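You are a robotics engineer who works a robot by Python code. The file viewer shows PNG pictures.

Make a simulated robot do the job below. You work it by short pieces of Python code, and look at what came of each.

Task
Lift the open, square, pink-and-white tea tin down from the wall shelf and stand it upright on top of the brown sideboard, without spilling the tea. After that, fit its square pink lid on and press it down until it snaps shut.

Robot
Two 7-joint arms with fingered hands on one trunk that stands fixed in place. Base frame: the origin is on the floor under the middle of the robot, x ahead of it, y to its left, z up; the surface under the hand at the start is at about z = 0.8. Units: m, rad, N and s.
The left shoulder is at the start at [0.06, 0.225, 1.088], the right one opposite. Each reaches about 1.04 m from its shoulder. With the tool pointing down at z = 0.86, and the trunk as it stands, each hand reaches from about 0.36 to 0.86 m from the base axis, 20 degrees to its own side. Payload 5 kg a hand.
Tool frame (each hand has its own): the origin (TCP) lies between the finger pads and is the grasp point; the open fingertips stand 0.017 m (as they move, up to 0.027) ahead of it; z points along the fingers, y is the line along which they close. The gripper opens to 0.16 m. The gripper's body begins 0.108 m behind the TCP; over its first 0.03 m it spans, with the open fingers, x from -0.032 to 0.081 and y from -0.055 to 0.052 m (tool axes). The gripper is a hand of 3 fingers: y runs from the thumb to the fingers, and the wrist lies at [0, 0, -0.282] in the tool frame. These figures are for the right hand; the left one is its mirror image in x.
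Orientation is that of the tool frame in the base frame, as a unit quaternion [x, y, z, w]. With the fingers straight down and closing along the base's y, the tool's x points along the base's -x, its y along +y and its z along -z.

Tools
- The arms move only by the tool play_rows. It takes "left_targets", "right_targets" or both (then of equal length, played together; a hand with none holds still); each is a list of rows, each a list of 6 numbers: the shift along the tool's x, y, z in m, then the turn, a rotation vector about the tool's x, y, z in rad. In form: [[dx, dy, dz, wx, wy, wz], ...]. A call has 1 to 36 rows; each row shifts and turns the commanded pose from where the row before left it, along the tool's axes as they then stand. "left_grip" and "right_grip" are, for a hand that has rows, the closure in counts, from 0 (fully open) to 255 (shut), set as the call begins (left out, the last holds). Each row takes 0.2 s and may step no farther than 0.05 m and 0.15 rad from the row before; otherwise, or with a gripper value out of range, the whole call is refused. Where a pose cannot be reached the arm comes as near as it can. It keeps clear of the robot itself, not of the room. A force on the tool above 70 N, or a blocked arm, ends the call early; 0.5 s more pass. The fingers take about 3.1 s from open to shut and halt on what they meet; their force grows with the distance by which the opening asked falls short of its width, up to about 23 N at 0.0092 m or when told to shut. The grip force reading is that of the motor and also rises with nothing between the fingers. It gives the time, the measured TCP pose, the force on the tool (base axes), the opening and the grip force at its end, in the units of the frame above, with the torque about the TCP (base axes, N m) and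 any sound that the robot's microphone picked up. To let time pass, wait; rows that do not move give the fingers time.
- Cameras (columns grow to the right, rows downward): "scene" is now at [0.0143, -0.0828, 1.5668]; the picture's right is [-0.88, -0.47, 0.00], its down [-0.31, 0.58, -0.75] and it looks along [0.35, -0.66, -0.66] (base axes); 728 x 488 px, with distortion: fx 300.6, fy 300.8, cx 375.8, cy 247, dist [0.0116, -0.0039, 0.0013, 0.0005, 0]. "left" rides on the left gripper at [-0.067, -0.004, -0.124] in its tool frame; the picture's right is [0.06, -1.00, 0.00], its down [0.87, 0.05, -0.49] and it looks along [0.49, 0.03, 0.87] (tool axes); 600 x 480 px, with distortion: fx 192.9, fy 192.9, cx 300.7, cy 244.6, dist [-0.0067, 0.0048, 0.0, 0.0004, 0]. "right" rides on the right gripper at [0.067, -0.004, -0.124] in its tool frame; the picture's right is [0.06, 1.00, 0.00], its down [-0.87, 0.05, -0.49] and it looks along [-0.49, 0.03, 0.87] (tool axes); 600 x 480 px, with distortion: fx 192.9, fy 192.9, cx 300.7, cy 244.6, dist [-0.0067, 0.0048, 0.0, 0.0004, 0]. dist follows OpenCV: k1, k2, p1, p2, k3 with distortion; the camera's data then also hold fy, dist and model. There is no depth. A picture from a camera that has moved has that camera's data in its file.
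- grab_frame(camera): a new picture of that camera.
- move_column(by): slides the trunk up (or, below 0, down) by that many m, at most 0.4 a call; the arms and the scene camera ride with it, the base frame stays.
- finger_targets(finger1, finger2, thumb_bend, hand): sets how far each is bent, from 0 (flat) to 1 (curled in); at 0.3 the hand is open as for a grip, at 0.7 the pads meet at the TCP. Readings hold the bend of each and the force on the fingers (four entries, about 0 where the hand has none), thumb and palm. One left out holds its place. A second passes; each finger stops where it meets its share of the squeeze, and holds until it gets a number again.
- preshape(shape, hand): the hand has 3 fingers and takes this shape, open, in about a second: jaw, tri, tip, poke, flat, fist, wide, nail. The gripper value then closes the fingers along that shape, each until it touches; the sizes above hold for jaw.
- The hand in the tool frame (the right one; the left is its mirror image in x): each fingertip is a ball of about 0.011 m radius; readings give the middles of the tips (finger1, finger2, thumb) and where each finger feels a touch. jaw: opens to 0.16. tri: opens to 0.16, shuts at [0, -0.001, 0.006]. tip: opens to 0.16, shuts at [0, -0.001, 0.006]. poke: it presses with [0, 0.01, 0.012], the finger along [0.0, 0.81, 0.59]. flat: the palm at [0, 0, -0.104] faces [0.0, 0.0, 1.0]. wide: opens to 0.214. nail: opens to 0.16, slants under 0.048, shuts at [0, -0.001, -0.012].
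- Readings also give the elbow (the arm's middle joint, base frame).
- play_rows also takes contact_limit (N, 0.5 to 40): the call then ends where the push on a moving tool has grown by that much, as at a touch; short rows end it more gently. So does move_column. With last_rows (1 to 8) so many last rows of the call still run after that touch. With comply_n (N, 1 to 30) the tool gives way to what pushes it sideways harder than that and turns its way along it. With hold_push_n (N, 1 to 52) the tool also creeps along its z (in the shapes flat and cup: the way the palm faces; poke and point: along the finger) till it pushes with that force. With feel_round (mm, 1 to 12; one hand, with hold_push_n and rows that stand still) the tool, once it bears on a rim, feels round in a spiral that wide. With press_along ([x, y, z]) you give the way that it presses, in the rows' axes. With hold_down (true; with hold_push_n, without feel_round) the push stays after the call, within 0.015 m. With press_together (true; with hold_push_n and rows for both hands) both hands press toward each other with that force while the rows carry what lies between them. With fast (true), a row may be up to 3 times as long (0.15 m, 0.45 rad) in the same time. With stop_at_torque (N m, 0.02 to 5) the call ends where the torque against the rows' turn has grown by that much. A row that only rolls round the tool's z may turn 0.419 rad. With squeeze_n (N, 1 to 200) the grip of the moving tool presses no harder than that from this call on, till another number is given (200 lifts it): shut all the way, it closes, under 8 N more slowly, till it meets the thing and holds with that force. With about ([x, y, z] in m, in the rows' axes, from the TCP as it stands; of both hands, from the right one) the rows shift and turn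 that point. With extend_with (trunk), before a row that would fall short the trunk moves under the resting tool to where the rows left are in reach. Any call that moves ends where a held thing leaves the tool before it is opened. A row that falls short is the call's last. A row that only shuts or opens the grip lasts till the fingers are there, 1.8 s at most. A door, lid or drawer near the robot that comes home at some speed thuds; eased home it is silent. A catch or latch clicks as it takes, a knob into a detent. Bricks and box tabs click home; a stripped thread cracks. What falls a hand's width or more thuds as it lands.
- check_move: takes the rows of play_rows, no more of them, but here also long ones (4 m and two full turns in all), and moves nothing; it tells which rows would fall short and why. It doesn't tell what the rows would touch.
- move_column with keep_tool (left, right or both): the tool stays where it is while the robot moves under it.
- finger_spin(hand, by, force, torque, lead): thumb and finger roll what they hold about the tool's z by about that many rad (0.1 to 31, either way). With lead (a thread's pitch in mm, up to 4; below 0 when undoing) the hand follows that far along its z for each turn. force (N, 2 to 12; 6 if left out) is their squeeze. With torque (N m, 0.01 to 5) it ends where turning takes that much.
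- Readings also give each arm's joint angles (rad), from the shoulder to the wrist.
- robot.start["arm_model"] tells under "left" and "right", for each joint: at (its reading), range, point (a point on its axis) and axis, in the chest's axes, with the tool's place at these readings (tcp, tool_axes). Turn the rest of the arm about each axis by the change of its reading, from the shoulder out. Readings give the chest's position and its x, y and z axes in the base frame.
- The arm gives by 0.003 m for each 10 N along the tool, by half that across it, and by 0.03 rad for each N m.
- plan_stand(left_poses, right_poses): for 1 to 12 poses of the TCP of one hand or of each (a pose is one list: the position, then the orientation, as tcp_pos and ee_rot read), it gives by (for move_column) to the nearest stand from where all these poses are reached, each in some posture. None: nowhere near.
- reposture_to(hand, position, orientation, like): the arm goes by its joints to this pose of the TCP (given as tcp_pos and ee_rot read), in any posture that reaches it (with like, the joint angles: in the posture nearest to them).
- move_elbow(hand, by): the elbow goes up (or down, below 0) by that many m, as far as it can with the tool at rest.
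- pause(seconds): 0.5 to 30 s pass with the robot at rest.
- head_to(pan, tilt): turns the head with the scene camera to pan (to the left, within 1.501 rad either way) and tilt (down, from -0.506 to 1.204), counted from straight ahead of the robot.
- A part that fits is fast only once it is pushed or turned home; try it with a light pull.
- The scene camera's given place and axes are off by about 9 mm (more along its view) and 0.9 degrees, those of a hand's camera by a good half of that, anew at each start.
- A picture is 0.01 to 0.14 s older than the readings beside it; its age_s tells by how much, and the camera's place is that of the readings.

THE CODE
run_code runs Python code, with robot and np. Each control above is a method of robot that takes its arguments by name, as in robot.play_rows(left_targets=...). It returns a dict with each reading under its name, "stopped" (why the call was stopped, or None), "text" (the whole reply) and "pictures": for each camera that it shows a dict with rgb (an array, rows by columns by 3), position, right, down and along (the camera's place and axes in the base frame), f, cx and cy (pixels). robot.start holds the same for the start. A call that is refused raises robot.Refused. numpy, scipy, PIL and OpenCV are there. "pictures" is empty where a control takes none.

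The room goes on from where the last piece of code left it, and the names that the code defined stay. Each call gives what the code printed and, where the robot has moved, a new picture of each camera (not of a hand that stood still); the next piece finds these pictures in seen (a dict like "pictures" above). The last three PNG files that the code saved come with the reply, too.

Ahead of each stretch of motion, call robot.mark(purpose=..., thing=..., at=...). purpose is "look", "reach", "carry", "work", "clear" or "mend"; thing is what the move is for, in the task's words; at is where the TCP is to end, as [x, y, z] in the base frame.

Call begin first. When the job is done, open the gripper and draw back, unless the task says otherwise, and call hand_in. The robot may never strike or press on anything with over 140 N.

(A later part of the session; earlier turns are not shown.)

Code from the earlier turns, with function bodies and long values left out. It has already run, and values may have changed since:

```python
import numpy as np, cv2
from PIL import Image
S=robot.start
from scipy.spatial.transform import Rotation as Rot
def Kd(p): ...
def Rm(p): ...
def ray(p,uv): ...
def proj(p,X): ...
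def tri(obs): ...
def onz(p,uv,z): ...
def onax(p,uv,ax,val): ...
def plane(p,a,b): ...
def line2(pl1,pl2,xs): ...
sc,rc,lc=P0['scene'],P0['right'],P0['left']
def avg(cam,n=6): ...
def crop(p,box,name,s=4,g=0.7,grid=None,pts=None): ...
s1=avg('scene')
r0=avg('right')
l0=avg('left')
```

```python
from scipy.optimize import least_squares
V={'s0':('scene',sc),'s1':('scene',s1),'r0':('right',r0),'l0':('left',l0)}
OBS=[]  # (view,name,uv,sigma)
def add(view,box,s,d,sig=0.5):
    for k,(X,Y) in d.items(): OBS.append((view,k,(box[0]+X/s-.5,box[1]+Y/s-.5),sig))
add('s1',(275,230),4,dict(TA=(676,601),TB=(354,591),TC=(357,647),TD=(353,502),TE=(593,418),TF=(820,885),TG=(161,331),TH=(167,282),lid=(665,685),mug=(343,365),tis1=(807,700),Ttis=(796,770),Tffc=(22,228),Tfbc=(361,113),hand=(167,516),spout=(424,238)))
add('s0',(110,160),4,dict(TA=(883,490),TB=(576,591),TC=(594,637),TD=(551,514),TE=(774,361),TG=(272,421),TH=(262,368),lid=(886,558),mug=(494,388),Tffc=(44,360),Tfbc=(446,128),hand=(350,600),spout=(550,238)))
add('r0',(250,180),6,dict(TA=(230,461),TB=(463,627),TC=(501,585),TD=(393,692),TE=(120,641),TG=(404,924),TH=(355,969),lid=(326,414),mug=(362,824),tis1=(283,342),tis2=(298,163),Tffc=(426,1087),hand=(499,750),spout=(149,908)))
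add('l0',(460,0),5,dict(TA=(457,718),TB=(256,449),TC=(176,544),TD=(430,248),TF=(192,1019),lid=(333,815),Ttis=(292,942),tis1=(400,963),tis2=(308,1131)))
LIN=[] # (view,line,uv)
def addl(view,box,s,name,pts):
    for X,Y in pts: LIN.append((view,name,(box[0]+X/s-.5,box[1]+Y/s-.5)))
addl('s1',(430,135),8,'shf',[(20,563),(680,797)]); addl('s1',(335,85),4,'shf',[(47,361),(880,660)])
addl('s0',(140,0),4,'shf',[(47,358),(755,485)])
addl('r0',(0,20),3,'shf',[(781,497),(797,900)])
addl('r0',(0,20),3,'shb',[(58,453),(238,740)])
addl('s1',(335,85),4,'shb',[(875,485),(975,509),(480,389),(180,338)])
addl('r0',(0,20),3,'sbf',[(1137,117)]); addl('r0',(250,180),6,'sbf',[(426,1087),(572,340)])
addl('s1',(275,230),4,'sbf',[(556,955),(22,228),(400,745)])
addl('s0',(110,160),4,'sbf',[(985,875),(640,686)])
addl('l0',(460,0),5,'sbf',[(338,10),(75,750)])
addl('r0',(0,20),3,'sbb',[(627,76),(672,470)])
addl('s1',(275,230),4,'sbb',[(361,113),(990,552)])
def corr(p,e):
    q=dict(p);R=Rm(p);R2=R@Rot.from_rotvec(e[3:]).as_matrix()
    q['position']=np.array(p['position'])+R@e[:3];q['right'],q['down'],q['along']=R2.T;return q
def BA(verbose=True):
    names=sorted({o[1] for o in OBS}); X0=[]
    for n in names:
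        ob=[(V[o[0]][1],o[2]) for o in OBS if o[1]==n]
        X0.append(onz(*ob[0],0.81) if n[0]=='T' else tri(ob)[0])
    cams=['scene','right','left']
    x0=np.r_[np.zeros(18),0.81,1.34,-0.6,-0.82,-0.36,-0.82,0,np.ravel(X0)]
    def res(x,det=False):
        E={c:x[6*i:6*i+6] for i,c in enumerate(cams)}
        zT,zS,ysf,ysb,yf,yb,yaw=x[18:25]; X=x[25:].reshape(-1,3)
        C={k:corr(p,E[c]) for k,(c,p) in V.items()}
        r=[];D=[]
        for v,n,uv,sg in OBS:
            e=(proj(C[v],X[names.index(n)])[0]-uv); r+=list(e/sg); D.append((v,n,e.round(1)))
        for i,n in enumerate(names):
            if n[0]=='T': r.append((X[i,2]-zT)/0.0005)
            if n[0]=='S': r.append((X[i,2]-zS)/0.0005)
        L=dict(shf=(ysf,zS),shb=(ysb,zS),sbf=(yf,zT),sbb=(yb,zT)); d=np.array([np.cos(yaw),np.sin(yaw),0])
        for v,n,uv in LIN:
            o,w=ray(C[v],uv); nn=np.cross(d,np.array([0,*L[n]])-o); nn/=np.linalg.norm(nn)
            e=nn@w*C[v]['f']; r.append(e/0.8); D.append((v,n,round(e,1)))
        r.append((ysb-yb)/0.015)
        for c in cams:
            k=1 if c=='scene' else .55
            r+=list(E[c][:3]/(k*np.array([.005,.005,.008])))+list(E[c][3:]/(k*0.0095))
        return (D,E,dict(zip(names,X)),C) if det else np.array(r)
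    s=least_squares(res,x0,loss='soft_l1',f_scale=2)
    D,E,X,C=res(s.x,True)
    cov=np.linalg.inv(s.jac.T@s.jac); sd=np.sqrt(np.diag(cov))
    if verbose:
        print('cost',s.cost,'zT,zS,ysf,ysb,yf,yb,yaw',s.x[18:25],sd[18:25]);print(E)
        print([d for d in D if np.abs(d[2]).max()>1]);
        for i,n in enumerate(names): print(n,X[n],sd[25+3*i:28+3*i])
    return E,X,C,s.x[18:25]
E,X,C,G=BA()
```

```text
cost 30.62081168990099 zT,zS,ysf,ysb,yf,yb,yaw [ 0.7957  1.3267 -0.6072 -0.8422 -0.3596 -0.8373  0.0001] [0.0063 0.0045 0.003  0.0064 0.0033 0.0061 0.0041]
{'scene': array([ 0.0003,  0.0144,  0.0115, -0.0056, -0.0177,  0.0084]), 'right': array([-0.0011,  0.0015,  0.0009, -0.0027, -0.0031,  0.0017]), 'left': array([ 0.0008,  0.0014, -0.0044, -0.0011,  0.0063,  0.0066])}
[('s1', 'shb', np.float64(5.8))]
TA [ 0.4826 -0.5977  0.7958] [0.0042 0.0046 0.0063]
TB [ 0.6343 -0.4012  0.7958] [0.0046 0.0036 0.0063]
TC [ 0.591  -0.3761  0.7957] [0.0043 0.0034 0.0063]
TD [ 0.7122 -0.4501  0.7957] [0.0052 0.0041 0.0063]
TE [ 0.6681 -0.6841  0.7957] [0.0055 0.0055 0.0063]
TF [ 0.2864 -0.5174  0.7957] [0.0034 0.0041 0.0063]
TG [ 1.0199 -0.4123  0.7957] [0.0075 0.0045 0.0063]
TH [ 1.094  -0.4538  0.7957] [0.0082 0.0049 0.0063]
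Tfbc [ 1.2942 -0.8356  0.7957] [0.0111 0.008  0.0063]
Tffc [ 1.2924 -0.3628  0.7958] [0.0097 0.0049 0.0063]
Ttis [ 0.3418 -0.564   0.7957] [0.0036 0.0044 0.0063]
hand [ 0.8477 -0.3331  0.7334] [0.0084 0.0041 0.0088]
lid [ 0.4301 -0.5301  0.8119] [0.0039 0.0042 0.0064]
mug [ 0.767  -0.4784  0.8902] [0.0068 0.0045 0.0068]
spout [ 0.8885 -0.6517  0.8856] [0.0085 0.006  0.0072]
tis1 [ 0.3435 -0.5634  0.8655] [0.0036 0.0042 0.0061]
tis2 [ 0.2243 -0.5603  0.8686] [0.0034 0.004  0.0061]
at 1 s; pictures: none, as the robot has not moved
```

```python
zS=G[1]; zT=G[0]
c1=C['s1']; c0=C['s0']
def cp(box,s,X,Y): return (box[0]+X/s-.5,box[1]+Y/s-.5)
B=(430,135)
def cyl(cam,L,Rr,bot,top):
    # left/right silhouette near base, lowest point of base, top point
    f=onz(cam,bot,zS); o=cam['position']; 
    d=np.linalg.norm(f-o); a=ray(cam,L)[1]; b=ray(cam,Rr)[1]
    rad=np.arccos(a@b)*d/2; h=f-o;h[2]=0;h/=np.linalg.norm(h); c=f+h*rad*1.03
    o,v=ray(cam,top); t=((c-o)@h)/(v@h); return c,rad,(o+t*v)[2]-zS
print('pepper',cyl(c1,cp(B,8,295,545),cp(B,8,428,555),cp(B,8,360,578),cp(B,8,392,280)))
print('salt',cyl(c1,cp(B,8,74,470),cp(B,8,190,478),cp(B,8,130,499),cp(B,8,140,243)))
print('honey',cyl(c1,cp(B,8,674,615),cp(B,8,958,660),cp(B,8,810,706),cp(B,8,885,315)))
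print('tin base',onz(c1,cp(B,8,430,502),zS),onz(c1,cp(B,8,530,508),zS),onz(c1,cp(B,8,575,508),zS),onz(c1,cp(B,8,635,485),zS))
def rsq(cx,cy,z,w,rc,yaw,n=5,m=0):
    P=[]
    for k in range(4):
        a0=k*np.pi/2
        cc=np.array([np.cos(a0+np.pi/4),np.sin(a0+np.pi/4)])*np.sqrt(2)*(w/2-rc)
        for a in np.linspace(a0,a0+np.pi/2,n): P.append(cc+rc*np.array([np.cos(a),np.sin(a)]))
    P=np.array(P)
    if m:
        Q=[]
        for i in range(len(P)):
            a,b=P[i],P[(i+1)%len(P)]; k=m if (i%n==n-1) else 1
            Q+=[a+(b-a)*t/k for t in range(k)]
        P=np.array(Q)
    R=np.array([[np.cos(yaw),-np.sin(yaw)],[np.sin(yaw),np.cos(yaw)]])
    P=P@R.T+[cx,cy]; return np.c_[P,np.full(len(P),z)]
Bl=(400,360)
print('lid',[onz(c1,cp(Bl,10,*q),0.812) for q in [(232,378),(402,258),(592,435),(415,572)]])
Br=(250,180)
print('lid r',[onz(C['r0'],cp(Br,6,*q),0.812) for q in [(273,414),(378,414),(326,366),(326,463)]])
```

```text
pepper (array([ 0.5291, -0.7   ,  1.3267]), np.float64(0.020121229364794983), np.float64(0.0892373074480739))
salt (array([ 0.6345, -0.705 ,  1.3267]), np.float64(0.01988102135864212), np.float64(0.08422354329646198))
honey (array([ 0.3886, -0.7241,  1.3267]), np.float64(0.035183120028085844), np.float64(0.09912257231800514))
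tin base [ 0.5553 -0.7683  1.3267] [ 0.5302 -0.7891  1.3267] [ 0.5209 -0.801   1.3267] [ 0.5247 -0.8411  1.3267]
lid [array([ 0.4663, -0.4956,  0.812 ]), array([ 0.4666, -0.5638,  0.812 ]), array([ 0.3954, -0.5649,  0.812 ]), array([ 0.3953, -0.4956,  0.812 ])]
lid r [array([ 0.4311, -0.5672,  0.812 ]), array([ 0.4266, -0.4917,  0.812 ]), array([ 0.3896, -0.5317,  0.812 ]), array([ 0.4708, -0.5262,  0.812 ])]
at 1 s; pictures: none, as the robot has not moved
```

```python
def tinpts(cx,cy,yaw,w,h,z0,neck=0.018,rc=0.012):
    return np.vstack([rsq(cx,cy,z0,w,rc,yaw,5,6),rsq(cx,cy,z0+h-neck,w,rc,yaw,5,6),rsq(cx,cy,z0+h,w-0.003,rc,yaw,5,6)])
def contour_d(cam,P,uv):
    q=proj(cam,P); a=q; b=np.roll(q,-1,0); d=b-a
    t=np.clip(((uv-a)*d).sum(1)/(d*d).sum(1),0,1); e=uv-(a+t[:,None]*d); i=np.argmin((e*e).sum(1))
    return np.sign(d[i,0]*e[i,1]-d[i,1]*e[i,0])*np.linalg.norm(e[i])
B0=(280,25)
top1=[cp(B,8,*q) for q in [(414,158),(445,140),(480,130),(560,133),(640,135),(680,146),(470,157),(560,164),(620,164)]]
top0=[cp(B0,10,*q) for q in [(268,175),(320,153),(365,141),(470,139),(570,137),(608,146),(370,175),(470,177)]]
sh1=[cp(B,8,*q) for q in [(402,215),(470,229),(560,238),(610,240),(672,214)]]
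sh0=[cp(B0,10,*q) for q in [(277,272),(370,282),(470,283),(540,282),(605,255)]]
bt1=[cp(B,8,*q) for q in [(435,501),(510,507),(570,508),(632,484)]]
bt0=[cp(B0,10,*q) for q in [(400,697),(480,697)]]
def f(x):
    cx,cy,yaw,w,h,nk=x; r=[]
    for cam,tp,sh,bt in((c1,top1,sh1,bt1),(c0,top0,sh0,bt0)):
        r+=[contour_d(cam,rsq(cx,cy,zS+h,w-.003,.012,yaw),np.array(u)) for u in tp]
        r+=[contour_d(cam,rsq(cx,cy,zS+h-nk,w,.012,yaw),np.array(u)) for u in sh]
        r+=[contour_d(cam,rsq(cx,cy,zS,w,.012,yaw),np.array(u)) for u in bt]
    return np.r_[r,(w-0.076)/0.003]
s=least_squares(f,[0.556,-0.8,0.35,0.076,0.12,0.02],x_scale=[.01,.01,.1,.01,.01,.01]);print(s.x,np.degrees(s.x[2]),s.fun.round(1))
cx,cy,yaw,w,h,nk=s.x
crop(s1,(460,135,540,215),'a.png',10,pts=proj(c1,tinpts(cx,cy,yaw,w,h,zS,nk)))
crop(sc,(280,25,360,115),'b.png',10,pts=proj(c0,tinpts(cx,cy,yaw,w,h,zS,nk)))
```

```text
[ 0.5603 -0.8116  0.1858  0.075   0.1132  0.0209] 10.64408184009034 [ 0.6 -0.1  0.1 -0.   0.7 -0.1 -0.4 -0.7 -0.8 -0.3  0.3 -0.   0.2 -0.4
  0.4 -0.7 -0.5  0.3  0.3 -0.5 -0.6 -0.6 -0.1  0.  -0.2 -0.3 -0.4  0.2
 -0.1  0.2  0.3  0.7  0.1 -0.3]
at 1 s; pictures: a.png, b.png
```

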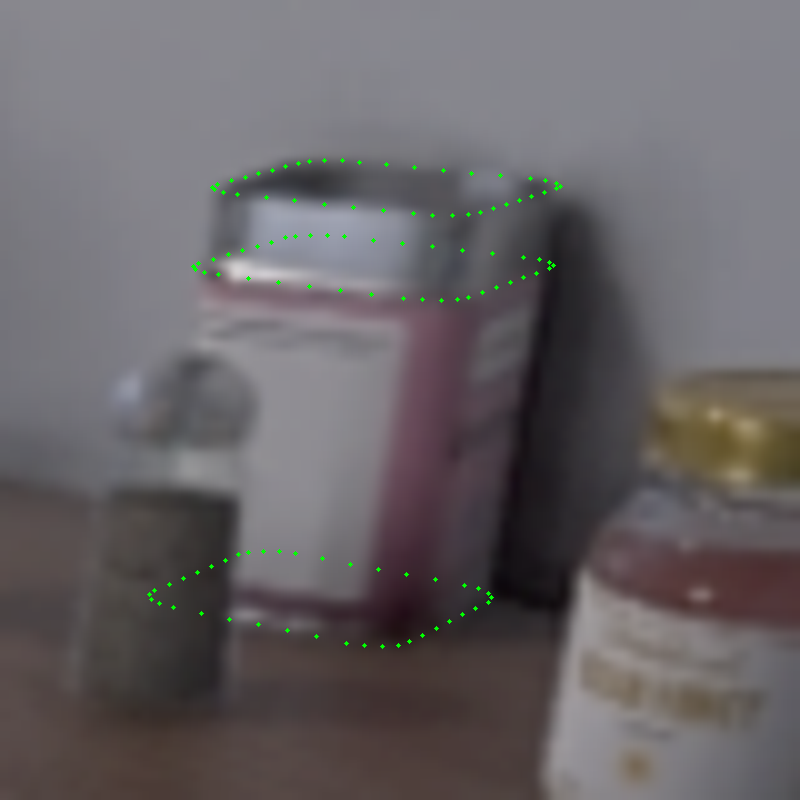

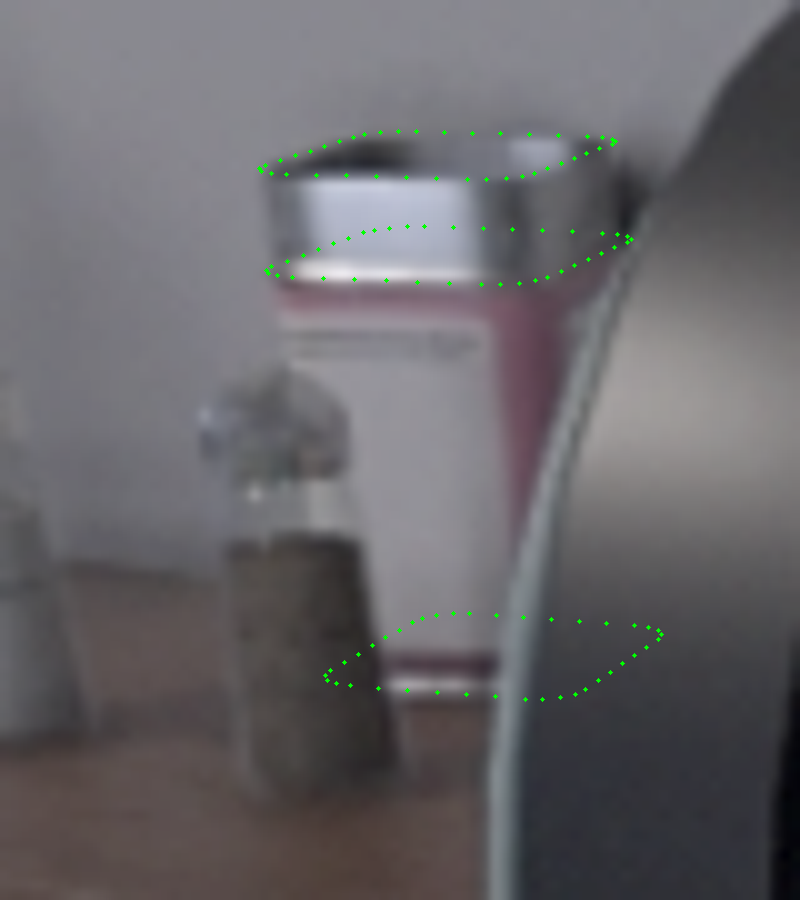

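```python
from scipy.spatial.transform import Slerp
def ori(yaw,pitch):
    # fingers point to the wall (turned by yaw), pitched down; camera on top
    hd=np.array([np.sin(yaw),-np.cos(yaw),0]); up=np.array([0,0,1.])
    z=hd*np.cos(pitch)-up*np.sin(pitch); x=hd*np.sin(pitch)+up*np.cos(pitch)
    return Rot.from_matrix(np.stack([x,np.cross(z,x),z],1))
d2r=np.radians
def pose(p,R): return list(map(float,p))+list(map(float,R.as_quat()))
for pit in (30,35,40,45):
    R=ori(d2r(15),d2r(pit))
    ps=[pose([0.556,-0.805,1.395],R),pose([0.55,-0.785,1.51],R),pose([0.51,-0.62,1.51],R),pose([0.58,-0.52,0.87],R)]
    print(pit,robot.plan_stand(right_poses=ps)['text'])
def mkrows(p0,R0,poses):
    rows=[]
    for p,R in poses:
        rows.append(list(map(float,np.r_[R0.inv().apply(p-p0),(R0.inv()*R).as_rotvec()]))); p0,R0=np.array(p),R
    return rows
p0=np.array(S['right_tcp_pos']);R0=Rot.from_quat(S['right_ee_rot'])
R=ori(d2r(15),d2r(38))
rows=mkrows(p0,R0,[(np.array([0.2,-0.48,1.48]),Slerp([0,1],Rot.concatenate([R0,R]))(0.3)),(np.array([0.5,-0.6,1.5]),R),(np.array([0.556,-0.805,1.395]),R),(np.array([0.55,-0.785,1.51]),R)])
print(robot.check_move(right_targets=rows))
```

```text
30 by: 0.1
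35 by: None
40 by: None
45 by: None
{'stopped': None, 'text': 'right hand would fall short: row 3, 4 (row 3: joint 1 at its end (1 is at the shoulder); short by 0.207 m and 0.0 rad; the last pose is in reach with the trunk moved by 0.1 m; with extend_with the robot looks for a place from which the rows are in reach)\nright fingertips at the last pose, as now bent (base frame): [[0.466, -0.822, 1.517], [0.461, -0.804, 1.493], [0.639, -0.764, 1.507]]', 'right hand would fall short': 'row 3, 4 (row 3: joint 1 at its end (1 is at the shoulder); short by 0.207 m and 0.0 rad; the last pose is in reach with the trunk moved by 0.1 m; with extend_with the robot looks for a place from which the rows are in reach)', 'right fingertips at the last pose, as now bent (base frame)': [[0.466, -0.822, 1.517], [0.461, -0.804, 1.493], [0.639, -0.764, 1.507]], 'pictures': {}}
at 1 s; pictures: scene
```

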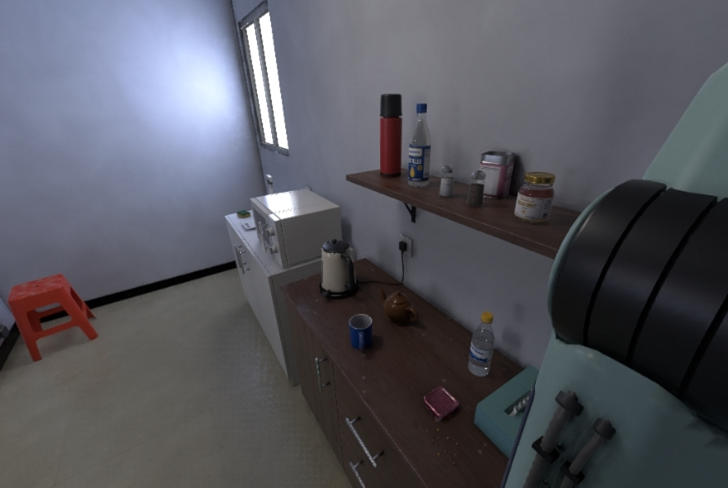

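```python
AM=S['arm_model']['right']
q0=np.array(AM['at']);LIM=np.array(AM['range']);PT=np.array(AM['point']);AX=np.array(AM['axis']);AX/=np.linalg.norm(AX,axis=1)[:,None]
T0=np.array(AM['tcp']);RA=Rot.from_matrix(np.array(AM['tool_axes']).T)
def fk(q,cz=1.0879):
    R=np.eye(3);t=np.zeros(3);pts=[];axs=[]
    for i in range(7):
        pts.append(R@PT[i]+t);axs.append(R@AX[i])
        Ri=Rot.from_rotvec(AX[i]*(q[i]-q0[i])).as_matrix()
        t=t+R@(PT[i]-Ri@PT[i]);R=R@Ri
    c=np.array([0.0004,-0.0007,cz])
    return R@T0+t+c,Rot.from_matrix(R)*RA,np.array(pts)+c,np.array(axs)
def ik(p,R,qi,cz,w=0.002):
    def f(q):
        a,b,_,_=fk(q,cz); return np.r_[a-p,0.3*(b*R.inv()).as_rotvec(),w*(q-qi)]
    s=least_squares(f,np.clip(qi,LIM[:,0]+.031,LIM[:,1]-.031),bounds=(LIM[:,0]+.03,LIM[:,1]-.03))
    return s.x,np.linalg.norm(s.fun[:6])
print(fk(q0)[2], np.linalg.norm(PT[3]-PT[1]),np.linalg.norm(PT[5]-PT[3]))
cz=1.0879+0.11
for yaw in (10,20):
  for pit in (15,20,25,30,35):
    R=ori(d2r(yaw),d2r(pit)); out=[]
    for p in ([0.556,-0.805,1.395],[0.553,-0.795,1.46],[0.55,-0.77,1.505]):
        w=np.array(p)-R.apply([0,0,0.282]); out.append(round(np.linalg.norm(w-[0.06,-0.225,cz]),3))
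    print(yaw,pit,out)
```

```text
[[ 0.0604 -0.1669  0.9276]
 [ 0.0604 -0.2255  1.088 ]
 [ 0.0653 -0.2261  1.2084]
 [ 0.0747 -0.2665  1.4892]
 [ 0.0739 -0.3494  1.5754]
 [ 0.0674 -0.563   1.6851]
 [ 0.0674 -0.563   1.6151]] 0.40354297168950914 0.35544669079905644
10 15 [np.float64(0.609), np.float64(0.634), np.float64(0.646)]
10 20 [np.float64(0.625), np.float64(0.651), np.float64(0.664)]
10 25 [np.float64(0.642), np.float64(0.669), np.float64(0.683)]
10 30 [np.float64(0.66), np.float64(0.689), np.float64(0.703)]
10 35 [np.float64(0.679), np.float64(0.709), np.float64(0.723)]
20 15 [np.float64(0.583), np.float64(0.609), np.float64(0.621)]
20 20 [np.float64(0.6), np.float64(0.627), np.float64(0.64)]
20 25 [np.float64(0.618), np.float64(0.647), np.float64(0.661)]
20 30 [np.float64(0.638), np.float64(0.668), np.float64(0.682)]
20 35 [np.float64(0.659), np.float64(0.69), np.float64(0.704)]
at 1 s; pictures: none, as the robot has not moved
```

```python
for pit in (28,32,35):
    R=ori(d2r(15),d2r(pit))
    for p in ([0.556,-0.805,1.395],[0.55,-0.785,1.505],[0.51,-0.62,1.505],[0.58,-0.52,0.87]):
        print(pit,p,robot.plan_stand(right_poses=[pose(p,R)])['text'])
R=ori(d2r(15),d2r(30)); q=q0.copy()
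pa=p0+[0,0,0.11]
way=[(pa,R0),(np.array([0.25,-0.52,1.52]),Slerp([0,1],Rot.concatenate([R0,R]))(0.5)),(np.array([0.5,-0.6,1.5]),R),(np.array([0.556,-0.805,1.395]),R),(np.array([0.55,-0.785,1.505]),R),(np.array([0.5,-0.52,1.505]),R),(np.array([0.5,-0.5,1.2]),R),(np.array([0.58,-0.52,0.87]),R)]
for (a,Ra),(b,Rb) in zip(way[:-1],way[1:]):
    sl=Slerp([0,1],Rot.concatenate([Ra,Rb]))
    for t in np.linspace(0,1,9)[1:]:
        q,e=ik(a+(b-a)*t,sl(t),q,cz)
    print(b,q.round(2),round(e,4),'elbow',fk(q,cz)[2][3],'wrist',fk(q,cz)[2][5])
```

```text
28 [0.556, -0.805, 1.395] by: 0.1
28 [0.55, -0.785, 1.505] by: 0.1
28 [0.51, -0.62, 1.505] by: 0.1
28 [0.58, -0.52, 0.87] by: 0.0
32 [0.556, -0.805, 1.395] by: 0.1
32 [0.55, -0.785, 1.505] by: 0.1
32 [0.51, -0.62, 1.505] by: 0.1
32 [0.58, -0.52, 0.87] by: 0.0
35 [0.556, -0.805, 1.395] by: 0.1
35 [0.55, -0.785, 1.505] by: None
35 [0.51, -0.62, 1.505] by: 0.1
35 [0.58, -0.52, 0.87] by: 0.0
[ 0.25 -0.52  1.52] [ 1.54 -0.65  0.63  1.45 -0.9   1.92  2.3 ] 0.0 elbow [ 0.0756 -0.1347  1.5909] wrist [ 0.2854 -0.3696  1.7556]
[ 0.5 -0.6  1.5] [ 1.73 -0.45  1.23  1.54 -1.08  1.12  2.39] 0.0 elbow [ 0.1221 -0.2052  1.5963] wrist [ 0.4368 -0.3644  1.6408]
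[ 0.556 -0.805  1.395] [ 2.22 -0.17  1.57  1.61 -1.35  0.68  2.73] 0.0663 elbow [ 0.1335 -0.3312  1.5805] wrist [ 0.4183 -0.5384  1.5325]
[ 0.55  -0.785  1.505] [ 2.22 -0.23  1.57  1.35 -1.11  0.86  2.36] 0.0512 elbow [ 0.1472 -0.3128  1.5823] wrist [ 0.4307 -0.5228  1.6254]
[ 0.5   -0.52   1.505] [ 1.64 -0.58  1.22  1.58 -1.02  1.21  2.39] 0.0 elbow [ 0.1117 -0.1514  1.5914] wrist [ 0.4368 -0.2844  1.6458]
[ 0.5 -0.5  1.2] [ 2.   -1.09  1.41  2.23 -0.5   0.3   2.97] 0.0 elbow [ 0.2408 -0.0042  1.4832] wrist [ 0.4368 -0.2644  1.3409]
[ 0.58 -0.52  0.87] [ 2.22 -1.44  1.93  2.22  1.7  -0.14  1.54] 0.137 elbow [0.3316 0.0388 1.3375] wrist [ 0.4575 -0.2036  1.1101]
at 1 s; pictures: scene
```

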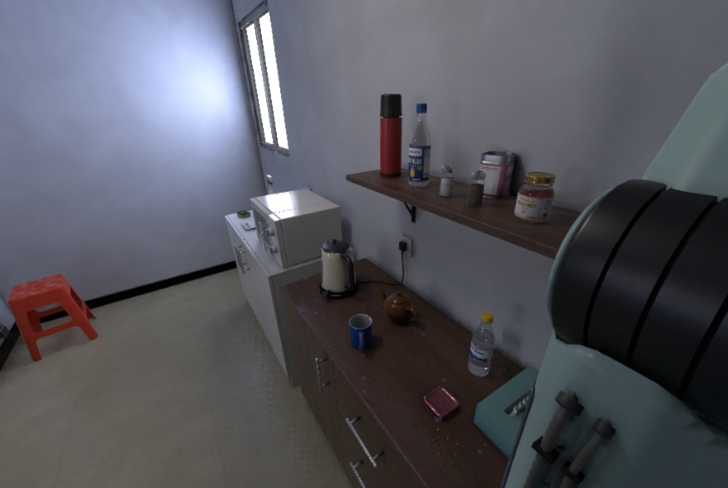

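```python
import time
def fkf(q,cz):
    R=np.eye(3);t=np.zeros(3);pts=np.zeros((7,3));axs=np.zeros((7,3))
    for i in range(7):
        pts[i]=R@PT[i]+t;axs[i]=R@AX[i]
        Ri=cv2.Rodrigues(AX[i]*(q[i]-q0[i]))[0]
        t=t+R@(PT[i]-Ri@PT[i]);R=R@Ri
    c=np.array([0.0004,-0.0007,cz])
    return R@T0+t+c,R@RAm,pts+c,axs
RAm=RA.as_matrix()
def ikf(p,Rt,q,cz,it=60,center=0.0):
    Rt=Rt.as_matrix(); q=q.copy(); mid=LIM.mean(1); half=(LIM[:,1]-LIM[:,0])/2
    for k in range(it):
        a,b,pts,axs=fkf(q,cz)
        e=np.r_[p-a,0.3*cv2.Rodrigues(Rt@b.T)[0].ravel()]
        if np.linalg.norm(e)<2e-4 and (center==0 or k>5): break
        J=np.r_[np.cross(axs,a-pts).T,0.3*axs.T]
        Ji=J.T@np.linalg.inv(J@J.T+1e-4*np.eye(6))
        dq=Ji@e
        if center and k<5: dq+=(np.eye(7)-Ji@J)@(-center*((q-mid)/half)**5)
        n=np.abs(dq).max()
        if n>0.3:dq*=0.3/n
        q=np.clip(q+dq,LIM[:,0]+.03,LIM[:,1]-.03)
    return q,np.linalg.norm(e)
rng=np.random.default_rng(0)
def sols(p,R,cz,n=200):
    out=[]
    for i in range(n):
        q,e=ikf(np.array(p),R,rng.uniform(LIM[:,0],LIM[:,1]),cz)
        if e<5e-4 and all(np.abs(q-o).max()>0.45 for o in out): out.append(q)
    return sorted(out,key=lambda q:(q[1]>0,q[5]>0,q[0]))
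R=ori(d2r(15),d2r(30))
for p in ([0.556,-0.805,1.395],[0.55,-0.785,1.505]):
    print(p)
    for q in sols(p,R,cz): print(q.round(2),fkf(q,cz)[2][3])
```

```text
[0.556, -0.805, 1.395]
[-2.18 -0.27 -2.45  1.31  1.99 -1.25  0.09] [ 0.1593 -0.4475  1.5201]
[-2.06 -1.14 -0.88  1.31  1.23 -2.45  0.14] [ 0.2539 -0.5716  1.2727]
[-1.86 -0.45 -1.84  1.31  1.82 -1.55  0.18] [ 0.1485 -0.5043  1.476 ]
[-2.22 -1.29 -0.63  1.31  2.08  2.5   1.1 ] [ 0.3069 -0.5429  1.234 ]
[-1.96 -1.02 -1.05  1.31  2.83  2.32  1.65] [ 0.2179 -0.5794  1.3107]
[-1.84 -0.76 -1.38  1.31 -2.83  1.98  2.08] [ 0.1682 -0.5629  1.3912]
[-1.83 -0.5  -1.76  1.31 -2.32  1.61  2.38] [ 0.1488 -0.5151  1.4647]
[-0.42  0.71 -1.71  1.31 -2.77 -0.63 -0.99] [ 0.3122 -0.2643  1.511 ]
[-0.41  0.49 -1.38  1.31  2.83 -0.67 -0.51] [ 0.256  -0.3044  1.5421]
[-0.22  1.11 -2.22  1.31 -1.62 -1.02 -1.43] [ 0.4085 -0.2516  1.4006]
[-0.16  0.3  -0.83  1.31  2.36 -0.86 -0.16] [ 0.2061 -0.3598  1.5496]
[-0.03  1.28 -2.51  1.31 -1.15 -1.36 -1.37] [ 0.4375 -0.286   1.3285]
[ 0.19  0.24 -0.34  1.31  2.2  -1.   -0.04] [ 0.1853 -0.3913  1.5441]
[ 0.72  0.24  0.35  1.31  2.05 -1.16  0.05] [ 0.1672 -0.4271  1.5309]
[ 1.05  1.18  2.32  1.31  1.17 -2.47  0.1 ] [ 0.2651 -0.5672  1.263 ]
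[ 1.11  0.32  0.92  1.31  1.93 -1.34  0.12] [ 0.154 -0.465  1.509]
[ 1.31  0.74  1.75  1.31  1.62 -1.96  0.24] [ 0.1664 -0.561   1.3956]
[-0.43  0.58 -1.53  1.31 -0.36  0.63  2.12] [ 0.279  -0.2853  1.532 ]
[-0.41  0.76 -1.76  1.31  0.19  0.64  1.74] [ 0.3235 -0.2586  1.5023]
[-0.37  0.42 -1.23  1.31 -0.87  0.72  2.4 ] [ 0.2374 -0.3224  1.5475]
[-0.3   1.   -2.06  1.31  0.77  0.86  1.3 ] [ 0.3832 -0.2452  1.4394]
[-0.01  1.3  -2.54  1.31  1.24  1.39  0.99] [ 0.439  -0.2911  1.3214]
[ 0.13  0.24 -0.42  1.31 -1.44  0.98  2.56] [ 0.188  -0.3867  1.5453]
[ 0.7   0.24  0.33  1.31 -1.71  1.15  2.56] [ 0.1675 -0.426   1.5315]
[0.9  1.3  2.54 1.31 2.05 2.49 1.08] [ 0.3126 -0.5388  1.231 ]
[ 1.04  0.29  0.81  1.31 -1.91  1.3   2.53] [ 0.1564 -0.4563  1.5148]
[ 1.31  0.74  1.74  1.31 -2.79  1.95  2.11] [ 0.1658 -0.5605  1.3968]
[ 1.31  0.51  1.41  1.31 -2.34  1.63  2.36] [ 0.149  -0.5178  1.4617]
[0.55, -0.785, 1.505]
[-2.21 -0.92 -0.91  1.01  1.23 -2.4   0.01] [ 0.2682 -0.5275  1.3665]
[-2.02 -0.51 -1.64  1.01  1.81 -1.87  0.04] [ 0.182  -0.4968  1.4709]
[-2.03 -0.63 -1.41  1.01 -2.83  2.04  1.84] [ 0.1981 -0.5166  1.4411]
[-0.44  0.6  -1.68  1.01 -2.83 -0.96 -0.84] [ 0.2792 -0.2843  1.532 ]
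[-0.34  0.35 -1.09  1.01  2.77 -1.06 -0.46] [ 0.2191 -0.3349  1.5525]
[-0.31  0.86 -2.11  1.02 -2.04 -1.11 -1.15] [ 0.3469 -0.2683  1.479 ]
[-0.07  1.06 -2.54  1.01 -1.31 -1.46 -1.19] [ 0.3961 -0.3001  1.4093]
[-0.04  0.26 -0.55  1.01  2.5  -1.19 -0.29] [ 0.1953 -0.3702  1.5498]
[ 0.34  0.23 -0.    1.01  2.33 -1.31 -0.2 ] [ 0.1829 -0.397   1.5421]
[ 0.75  0.26  0.6   1.01  2.17 -1.45 -0.11] [ 0.1745 -0.4267  1.5287]
[ 0.75  1.06  2.54  1.01  0.8  -2.44 -0.2 ] [ 0.3201 -0.5021  1.3355]
[ 1.04  0.79  1.99  1.01  1.48 -2.25  0.07] [ 0.2297 -0.5303  1.4012]
[ 1.1   0.45  1.36  1.01  1.89 -1.77  0.02] [ 0.1763 -0.4834  1.4859]
[-0.41  0.7  -1.85  1.02  0.08  0.99  1.63] [ 0.305  -0.2731  1.5155]
[-0.36  0.37 -1.16  1.02 -0.88  1.05  2.09] [ 0.2235 -0.3297  1.5521]
[-0.12  0.27 -0.69  1.02 -1.23  1.16  2.18] [ 0.1996 -0.3626  1.5511]
[-0.07  1.06 -2.54  1.02  0.99  1.46  1.1 ] [ 0.3961 -0.3002  1.4092]
[ 0.25  0.23 -0.12  1.02 -1.49  1.28  2.21] [ 0.1851 -0.3914  1.5441]
[0.75 1.06 2.54 1.01 2.06 2.44 1.06] [ 0.3201 -0.5021  1.3355]
[ 0.97  0.33  0.99  1.02 -2.03  1.58  2.16] [ 0.1718 -0.4523  1.5126]
at 1 s; pictures: none, as the robot has not moved
```

```python
def sim(way,q,cz,center=0.0,pr=True):
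    worst=0;marg=9;jump=0
    for (a,Ra),(b,Rb) in zip(way[:-1],way[1:]):
        a=np.array(a);b=np.array(b)
        sl=Slerp([0,1],Rot.concatenate([Ra,Rb]))
        n=int(max(np.linalg.norm(b-a)/0.02,(Ra.inv()*Rb).magnitude()/0.06))+1
        for t in np.linspace(0,1,n+1)[1:]:
            q2,e=ikf(a+(b-a)*t,sl(t),q,cz,center=center); worst=max(worst,e); jump=max(jump,np.abs(q2-q).max()); q=q2
            marg=min(marg,(q-LIM[:,0]).min(),(LIM[:,1]-q).min())
        if pr: print('  ',b,q.round(2),round(worst,4),'marg',round(marg,2),'jump',round(jump,2),'elbow',fkf(q,cz)[2][3].round(2))
    return q
R=ori(d2r(15),d2r(30)); Rd=ori(d2r(0),d2r(90)); Rd2=ori(d2r(90),d2r(90))
way=[([0.5,-0.6,1.5],R),([0.556,-0.805,1.395],R),([0.55,-0.785,1.505],R),([0.5,-0.52,1.505],R),([0.52,-0.5,1.2],R),([0.58,-0.55,0.87],R),([0.5,-0.5,1.0],ori(d2r(15),d2r(60))),([0.43,-0.53,0.81],Rd),([0.58,-0.55,0.92],Rd)]
for qs in ([0.7,0.24,0.33,1.31,-1.71,1.15,2.56],[1.31,0.51,1.41,1.31,-2.34,1.63,2.36],[-0.41,0.76,-1.76,1.31,0.19,0.64,1.74],[0.72,0.24,0.35,1.31,2.05,-1.16,0.05],[1.31,0.74,1.75,1.31,1.62,-1.96,0.24]):
    q=sim(way[:2][::-1],ikf(np.array(way[1][0]),R,np.array(qs),cz)[0],cz,pr=False)
    print(qs,q.round(2)); sim(way,q,cz,center=0.05)
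```

```text
[0.7, 0.24, 0.33, 1.31, -1.71, 1.15, 2.56] [ 0.46 -0.03  0.5   1.54 -1.86  1.67  2.45]
   [ 0.556 -0.805  1.395] [ 0.68  0.23  0.31  1.31 -1.7   1.15  2.56] 0.0 marg 0.44 jump 0.06 elbow [ 0.17 -0.42  1.53]
   [ 0.55  -0.785  1.505] [ 0.56  0.24  0.31  1.01 -1.67  1.38  2.21] 0.0 marg 0.44 jump 0.06 elbow [ 0.18 -0.41  1.54]
   [ 0.5   -0.52   1.505] [ 0.24 -0.01  0.49  1.58 -2.01  1.94  2.42] 0.0 marg 0.44 jump 0.07 elbow [ 0.09 -0.35  1.58]
   [ 0.52 -0.5   1.2 ] [ 0.99  0.54  1.28  2.17 -2.63  2.28  2.97] 0.0291 marg 0.03 jump 0.51 elbow [ 0.21 -0.49  1.46]
   [ 0.58 -0.55  0.87] [ 0.9   1.15  0.76  1.96 -2.83  2.13  2.97] 0.1664 marg 0.03 jump 0.51 elbow [ 0.32 -0.54  1.23]
   [ 0.5 -0.5  1. ] [ 1.28  1.04  1.47  2.15 -2.61  2.17  2.93] 0.1664 marg 0.03 jump 0.51 elbow [ 0.2  -0.6   1.27]
   [ 0.43 -0.53  0.81] [ 1.6   1.44  1.48  1.95 -2.42  1.89  2.89] 0.1664 marg 0.03 jump 0.51 elbow [ 0.09 -0.62  1.11]
   [ 0.58 -0.55  0.92] [ 1.22  1.23  1.45  1.47 -2.17  1.91  2.76] 0.1664 marg 0.03 jump 0.51 elbow [ 0.23 -0.59  1.2 ]
[1.31, 0.51, 1.41, 1.31, -2.34, 1.63, 2.36] [ 1.64  0.14  1.86  1.54 -2.14  1.91  2.36]
   [ 0.556 -0.805  1.395] [ 1.26  0.42  1.22  1.31 -2.17  1.5   2.44] 0.0 marg 0.55 jump 0.07 elbow [ 0.15 -0.5   1.48]
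   [ 0.55  -0.785  1.505] [ 1.    0.34  1.05  1.01 -2.08  1.61  2.15] 0.0 marg 0.55 jump 0.07 elbow [ 0.17 -0.46  1.51]
   [ 0.5   -0.52   1.505] [ 0.89 -0.02  1.12  1.58 -1.99  1.92  2.43] 0.0 marg 0.55 jump 0.07 elbow [ 0.09 -0.35  1.58]
   [ 0.52 -0.5   1.2 ] [ 0.99  0.54  1.28  2.17 -2.63  2.28  2.97] 0.0025 marg 0.03 jump 0.13 elbow [ 0.21 -0.49  1.46]
   [ 0.58 -0.55  0.87] [ 0.9   1.15  0.76  1.96 -2.83  2.13  2.97] 0.1664 marg 0.03 jump 0.13 elbow [ 0.32 -0.54  1.23]
   [ 0.5 -0.5  1. ] [ 1.28  1.04  1.47  2.15 -2.61  2.17  2.93] 0.1664 marg 0.03 jump 0.13 elbow [ 0.2  -0.6   1.27]
   [ 0.43 -0.53  0.81] [ 1.6   1.44  1.48  1.95 -2.42  1.89  2.89] 0.1664 marg 0.03 jump 0.13 elbow [ 0.09 -0.62  1.11]
   [ 0.58 -0.55  0.92] [ 1.22  1.23  1.45  1.47 -2.17  1.91  2.76] 0.1664 marg 0.03 jump 0.13 elbow [ 0.23 -0.59  1.2 ]
[-0.41, 0.76, -1.76, 1.31, 0.19, 0.64, 1.74] [-1.03  0.91 -2.22  1.54  0.03  0.93  1.71]
   [ 0.556 -0.805  1.395] [-0.42  0.73 -1.73  1.31  0.11  0.63  1.79] 0.0 marg 0.38 jump 0.07 elbow [ 0.32 -0.26  1.51]
   [ 0.55  -0.785  1.505] [-0.42  0.66 -1.77  1.02 -0.04  0.97  1.7 ] 0.0 marg 0.38 jump 0.07 elbow [ 0.29 -0.28  1.52]
   [ 0.5   -0.52   1.505] [-1.22  0.94 -2.19  1.58 -0.23  1.03  1.9 ] 0.0 marg 0.38 jump 0.09 elbow [ 0.2  -0.05  1.53]
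   [ 0.52 -0.5   1.2 ] [-1.07  1.27 -1.81  2.17  0.33  0.33  2.2 ] 0.0 marg 0.38 jump 0.09 elbow [0.28 0.03 1.43]
   [ 0.58 -0.55  0.87] [-0.56  1.67 -1.27  1.91  1.17 -0.09  2.12] 0.0 marg 0.38 jump 0.09 elbow [ 0.42 -0.04  1.21]
   [ 0.5 -0.5  1. ] [-0.72  0.99 -1.43  2.15  0.78  0.36  1.68] 0.0 marg 0.38 jump 0.15 elbow [ 0.34 -0.12  1.47]
   [ 0.43 -0.53  0.81] [ 0.03  0.93 -0.95  1.95  0.89  0.59  1.43] 0.0 marg 0.38 jump 0.15 elbow [ 0.4  -0.34  1.39]
   [ 0.58 -0.55  0.92] [-0.1   1.03 -1.17  1.47  0.49  1.13  1.74] 0.0 marg 0.38 jump 0.15 elbow [ 0.41 -0.29  1.38]
[0.72, 0.24, 0.35, 1.31, 2.05, -1.16, 0.05] [ 0.49 -0.03  0.53  1.54  2.29 -1.67  0.31]
   [ 0.556 -0.805  1.395] [ 0.72  0.24  0.36  1.31  2.05 -1.16  0.05] 0.0 marg 0.6 jump 0.06 elbow [ 0.17 -0.43  1.53]
   [ 0.55  -0.785  1.505] [ 0.66  0.25  0.47  1.01  2.21 -1.42 -0.13] 0.0 marg 0.6 jump 0.06 elbow [ 0.18 -0.42  1.53]
   [ 0.5   -0.52   1.505] [ 0.43 -0.01  0.68  1.58  2.39 -1.94  0.54] 0.0 marg 0.47 jump 0.07 elbow [ 0.09 -0.35  1.58]
   [ 0.52 -0.5   1.2 ] [ 0.45  0.26  0.55  2.17  2.03 -1.73  1.25] 0.0 marg 0.39 jump 0.07 elbow [ 0.19 -0.39  1.54]
   [ 0.58 -0.55  0.87] [ 0.46  1.    0.19  1.91  1.52 -1.66  1.69] 0.0 marg 0.38 jump 0.07 elbow [ 0.38 -0.43  1.32]
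   [ 0.5 -0.5  1. ] [ 0.68  0.42  0.48  2.15  1.92 -1.11  0.94] 0.0 marg 0.38 jump 0.12 elbow [ 0.22 -0.45  1.49]
   [ 0.43 -0.53  0.81] [ 1.12  0.74  0.53  1.95  2.11 -0.75  0.5 ] 0.0 marg 0.38 jump 0.12 elbow [ 0.21 -0.56  1.37]
   [ 0.58 -0.55  0.92] [ 1.01  0.84  0.8   1.47  2.47 -1.31  0.47] 0.0 marg 0.38 jump 0.12 elbow [ 0.25 -0.55  1.34]
[1.31, 0.74, 1.75, 1.31, 1.62, -1.96, 0.24] [ 1.42  0.32  1.85  1.54  2.22 -2.21  0.61]
   [ 0.556 -0.805  1.395] [ 1.33  0.58  1.53  1.31  1.73 -1.74  0.22] 0.0 marg 0.69 jump 0.05 elbow [ 0.15 -0.53  1.44]
   [ 0.55  -0.785  1.505] [ 1.11  0.49  1.46  1.01  1.84 -1.83  0.03] 0.0 marg 0.69 jump 0.06 elbow [ 0.18 -0.49  1.48]
   [ 0.5   -0.52   1.505] [ 1.29 -0.1   1.43  1.58  2.41 -1.8   0.45] 0.0 marg 0.45 jump 0.07 elbow [ 0.09 -0.32  1.59]
   [ 0.52 -0.5   1.2 ] [ 0.8   0.37  0.98  2.17  2.07 -1.96  1.34] 0.0 marg 0.39 jump 0.09 elbow [ 0.2  -0.44  1.51]
   [ 0.58 -0.55  0.87] [ 0.62  1.04  0.39  1.91  1.51 -1.84  1.68] 0.0 marg 0.38 jump 0.09 elbow [ 0.37 -0.47  1.29]
   [ 0.5 -0.5  1. ] [ 0.89  0.48  0.74  2.15  1.92 -1.26  0.99] 0.0 marg 0.38 jump 0.1 elbow [ 0.21 -0.48  1.47]
   [ 0.43 -0.53  0.81] [ 1.26  0.81  0.73  1.95  2.03 -0.9   0.6 ] 0.0 marg 0.38 jump 0.1 elbow [ 0.18 -0.58  1.34]
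   [ 0.58 -0.55  0.92] [ 1.06  0.89  0.91  1.47  2.41 -1.38  0.53] 0.0 marg 0.38 jump 0.1 elbow [ 0.25 -0.56  1.33]
at 1 s; pictures: none, as the robot has not moved
```

```python
R=ori(d2r(15),d2r(30))
pv=np.array([0.49,-0.58,1.51])
qs=np.array(S['right_joint angles'])
for like in ([-0.43,0.58,-1.53,1.31,-0.36,0.63,2.12],[-0.37,0.42,-1.23,1.31,-0.87,0.72,2.4],[0.13,0.24,-0.42,1.31,-1.44,0.98,2.56]):
    qg=ikf(np.array([0.556,-0.805,1.395]),R,np.array(like),cz)[0]
    qv=sim([([0.556,-0.805,1.395],R),(pv,R)],qg,cz,pr=False); print('qv',qv.round(2))
    for t in np.linspace(0,1,7):
        a,b,pts,_=fkf(qs+(qv-qs)*t,cz); print('   ',round(t,2),a.round(3),'z',b[:,2].round(2),'y',b[:,1].round(2),'elbow',pts[3].round(2))
    for yw,pl in ((15,[0.58,-0.55,0.87]),(0,[0.58,-0.55,0.87])):
        Rp=ori(d2r(yw),d2r(30))
        way=[(pv,R),([0.556,-0.805,1.395],R),([0.55,-0.785,1.505],R),([0.5,-0.52,1.505],R),([0.53,-0.5,1.3],Rp),([0.55,-0.5,1.1],Rp),(pl,Rp)]
        sim(way,qv,cz,center=0.0); print()
```

```text
qv [-1.26  0.74 -2.11  1.55 -0.49  0.97  2.06]
    0.0 [ 0.068 -0.563  1.513] z [ 0. -0. -1.] y [ 0.  1. -0.] elbow [ 0.07 -0.27  1.6 ]
    0.17 [ 0.042 -0.638  1.417] z [-0.02  0.15 -0.99] y [-0.28  0.95  0.15] elbow [ 0.04 -0.34  1.58]
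    0.33 [ 0.093 -0.698  1.316] z [-0.16  0.19 -0.97] y [-0.56  0.79  0.25] elbow [ 0.07 -0.4   1.56]
    0.5 [ 0.189 -0.727  1.253] z [-0.32  0.05 -0.95] y [-0.78  0.56  0.29] elbow [ 0.15 -0.41  1.55]
    0.67 [ 0.306 -0.724  1.257] z [-0.34 -0.26 -0.9 ] y [-0.92  0.3   0.26] elbow [ 0.22 -0.35  1.55]
    0.83 [ 0.423 -0.68   1.344] z [-0.15 -0.61 -0.77] y [-0.99  0.03  0.17] elbow [ 0.24 -0.23  1.56]
    1.0 [ 0.49 -0.58  1.51] z [ 0.22 -0.84 -0.5 ] y [-0.97 -0.26 -0.  ] elbow [ 0.17 -0.11  1.57]
   [ 0.556 -0.805  1.395] [-0.43  0.58 -1.52  1.31 -0.38  0.63  2.13] 0.0 marg 0.48 jump 0.08 elbow [ 0.28 -0.29  1.53]
   [ 0.55  -0.785  1.505] [-0.44  0.52 -1.52  1.02 -0.45  0.97  1.91] 0.0 marg 0.48 jump 0.08 elbow [ 0.26 -0.3   1.54]
   [ 0.5   -0.52   1.505] [-1.34  0.8  -2.07  1.58 -0.55  1.05  2.14] 0.0 marg 0.48 jump 0.11 elbow [ 0.16 -0.08  1.56]
   [ 0.53 -0.5   1.3 ] [-1.2   1.01 -1.85  2.   -0.38  0.57  2.57] 0.0 marg 0.43 jump 0.11 elbow [ 0.22 -0.02  1.51]
   [ 0.55 -0.5   1.1 ] [-0.94  1.3  -1.54  2.15 -0.13  0.17  2.92] 0.0 marg 0.09 jump 0.11 elbow [0.32 0.01 1.4 ]
   [ 0.58 -0.55  0.87] [-0.58  1.72 -1.31  1.91  0.33 -0.04  2.97] 0.0002 marg 0.03 jump 0.11 elbow [ 0.41 -0.03  1.19]

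   [ 0.556 -0.805  1.395] [-0.43  0.58 -1.52  1.31 -0.38  0.63  2.13] 0.0 marg 0.48 jump 0.08 elbow [ 0.28 -0.29  1.53]
   [ 0.55  -0.785  1.505] [-0.44  0.52 -1.52  1.02 -0.45  0.97  1.91] 0.0 marg 0.48 jump 0.08 elbow [ 0.26 -0.3   1.54]
   [ 0.5   -0.52   1.505] [-1.34  0.8  -2.07  1.58 -0.55  1.05  2.14] 0.0 marg 0.48 jump 0.11 elbow [ 0.16 -0.08  1.56]
   [ 0.53 -0.5   1.3 ] [-1.05  1.11 -1.8   1.81 -0.39  0.91  2.58] 0.0 marg 0.43 jump 0.11 elbow [ 0.27 -0.02  1.47]
   [ 0.55 -0.5   1.1 ] [-0.87  1.36 -1.54  1.94 -0.17  0.59  2.9 ] 0.0 marg 0.1 jump 0.11 elbow [0.34 0.   1.37]
   [ 0.58 -0.55  0.87] [-0.54  1.78 -1.4   1.7   0.24  0.44  2.97] 0.0002 marg 0.03 jump 0.11 elbow [ 0.42 -0.04  1.17]

qv [-1.49  0.47 -1.96  1.55 -1.09  1.16  2.37]
    0.0 [ 0.068 -0.563  1.513] z [ 0. -0. -1.] y [ 0.  1. -0.] elbow [ 0.07 -0.27  1.6 ]
    0.17 [ 0.037 -0.626  1.435] z [-0.07  0.11 -0.99] y [-0.24  0.96  0.13] elbow [ 0.03 -0.33  1.59]
    0.33 [ 0.079 -0.688  1.354] z [-0.23  0.11 -0.97] y [-0.5   0.84  0.22] elbow [ 0.05 -0.38  1.57]
    0.5 [ 0.173 -0.724  1.306] z [-0.37 -0.06 -0.93] y [-0.73  0.63  0.25] elbow [ 0.1  -0.4   1.56]
    0.67 [ 0.295 -0.723  1.315] z [-0.37 -0.37 -0.85] y [-0.9   0.37  0.23] elbow [ 0.16 -0.36  1.57]
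    0.83 [ 0.415 -0.674  1.386] z [-0.14 -0.68 -0.72] y [-0.99  0.06  0.14] elbow [ 0.17 -0.28  1.58]
    1.0 [ 0.49 -0.58  1.51] z [ 0.22 -0.84 -0.5 ] y [-0.97 -0.26 -0.  ] elbow [ 0.11 -0.19  1.6 ]
   [ 0.556 -0.805  1.395] [-0.36  0.41 -1.21  1.31 -0.91  0.73  2.41] 0.0 marg 0.51 jump 0.1 elbow [ 0.23 -0.33  1.55]
   [ 0.55  -0.785  1.505] [-0.36  0.37 -1.16  1.02 -0.88  1.05  2.09] 0.0 marg 0.51 jump 0.1 elbow [ 0.22 -0.33  1.55]
   [ 0.5   -0.52   1.505] [-1.61  0.42 -1.83  1.58 -1.31  1.38  2.47] 0.0 marg 0.51 jump 0.12 elbow [ 0.09 -0.21  1.6 ]
   [ 0.53 -0.5   1.3 ] [-1.26  0.78 -1.71  2.   -0.94  0.72  2.97] 0.0018 marg 0.03 jump 0.19 elbow [ 0.18 -0.09  1.56]
   [ 0.55 -0.5   1.1 ] [-0.93  1.3  -1.54  2.15 -0.19  0.17  2.97] 0.0018 marg 0.03 jump 0.19 elbow [0.32 0.01 1.4 ]
   [ 0.58 -0.55  0.87] [-0.58  1.72 -1.31  1.91  0.33 -0.04  2.97] 0.0018 marg 0.03 jump 0.19 elbow [ 0.41 -0.03  1.19]

   [ 0.556 -0.805  1.395] [-0.36  0.41 -1.21  1.31 -0.91  0.73  2.41] 0.0 marg 0.51 jump 0.1 elbow [ 0.23 -0.33  1.55]
   [ 0.55  -0.785  1.505] [-0.36  0.37 -1.16  1.02 -0.88  1.05  2.09] 0.0 marg 0.51 jump 0.1 elbow [ 0.22 -0.33  1.55]
   [ 0.5   -0.52   1.505] [-1.61  0.42 -1.83  1.58 -1.31  1.38  2.47] 0.0 marg 0.51 jump 0.12 elbow [ 0.09 -0.21  1.6 ]
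   [ 0.53 -0.5   1.3 ] [-1.09  0.78 -1.52  1.81 -1.    1.1   2.97] 0.0005 marg 0.03 jump 0.14 elbow [ 0.23 -0.1   1.55]
   [ 0.55 -0.5   1.1 ] [-0.87  1.33 -1.51  1.94 -0.25  0.59  2.97] 0.0005 marg 0.03 jump 0.14 elbow [ 0.34 -0.    1.38]
   [ 0.58 -0.55  0.87] [-0.54  1.78 -1.4   1.7   0.24  0.44  2.97] 0.0005 marg 0.03 jump 0.14 elbow [ 0.42 -0.04  1.17]

qv [-0.3  -0.05 -0.17  1.55 -1.95  1.79  2.41]
    0.0 [ 0.068 -0.563  1.513] z [ 0. -0. -1.] y [ 0.  1. -0.] elbow [ 0.07 -0.27  1.6 ]
    0.17 [ 0.062 -0.589  1.478] z [-0.15  0.04 -0.99] y [-0.22  0.97  0.07] elbow [ 0.04 -0.29  1.6 ]
    0.33 [ 0.084 -0.627  1.45 ] z [-0.29 -0.04 -0.96] y [-0.46  0.88  0.1 ] elbow [ 0.03 -0.31  1.59]
    0.5 [ 0.143 -0.665  1.436] z [-0.37 -0.23 -0.9 ] y [-0.69  0.71  0.1 ] elbow [ 0.03 -0.34  1.58]
    0.67 [ 0.239 -0.684  1.439] z [-0.32 -0.49 -0.81] y [-0.89  0.46  0.07] elbow [ 0.04 -0.36  1.58]
    0.83 [ 0.362 -0.662  1.464] z [-0.11 -0.72 -0.68] y [-0.99  0.12  0.03] elbow [ 0.06 -0.37  1.58]
    1.0 [ 0.49 -0.58  1.51] z [ 0.22 -0.84 -0.5 ] y [-0.97 -0.26 -0.  ] elbow [ 0.08 -0.36  1.58]
   [ 0.556 -0.805  1.395] [ 0.11  0.24 -0.45  1.31 -1.43  0.97  2.56] 0.0 marg 0.43 jump 0.07 elbow [ 0.19 -0.39  1.55]
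   [ 0.55  -0.785  1.505] [ 0.05  0.25 -0.42  1.02 -1.37  1.22  2.2 ] 0.0 marg 0.43 jump 0.07 elbow [ 0.19 -0.38  1.55]
   [ 0.5   -0.52   1.505] [-0.45 -0.01 -0.19  1.58 -2.02  1.95  2.42] 0.0 marg 0.43 jump 0.07 elbow [ 0.1  -0.36  1.58]
   [ 0.53 -0.5   1.3 ] [-0.07  0.12  0.05  2.   -1.98  1.66  2.97] 0.0339 marg 0.03 jump 0.2 elbow [ 0.15 -0.35  1.57]
   [ 0.55 -0.5   1.1 ] [ 0.88  0.78  1.08  2.15 -2.83  2.38  2.97] 0.042 marg 0.03 jump 0.69 elbow [ 0.28 -0.51  1.38]
   [ 0.58 -0.55  0.87] [ 0.9   1.15  0.76  1.96 -2.83  2.13  2.97] 0.1664 marg 0.03 jump 0.69 elbow [ 0.32 -0.54  1.23]

   [ 0.556 -0.805  1.395] [ 0.11  0.24 -0.45  1.31 -1.43  0.97  2.56] 0.0 marg 0.43 jump 0.07 elbow [ 0.19 -0.39  1.55]
   [ 0.55  -0.785  1.505] [ 0.05  0.25 -0.42  1.02 -1.37  1.22  2.2 ] 0.0 marg 0.43 jump 0.07 elbow [ 0.19 -0.38  1.55]
   [ 0.5   -0.52   1.505] [-0.45 -0.01 -0.19  1.58 -2.02  1.95  2.42] 0.0 marg 0.43 jump 0.07 elbow [ 0.1  -0.36  1.58]
   [ 0.53 -0.5   1.3 ] [-0.03  0.27  0.1   1.81 -2.02  1.97  2.97] 0.0149 marg 0.03 jump 0.24 elbow [ 0.21 -0.35  1.55]
   [ 0.55 -0.5   1.1 ] [ 0.71  0.81  0.95  1.94 -2.83  2.56  2.97] 0.0149 marg 0.03 jump 0.37 elbow [ 0.31 -0.48  1.38]
   [ 0.58 -0.55  0.87] [ 0.8   1.23  0.76  1.73 -2.83  2.31  2.97] 0.1343 marg 0.03 jump 0.37 elbow [ 0.35 -0.51  1.21]
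at 1 s; pictures: none, as the robot has not moved
```

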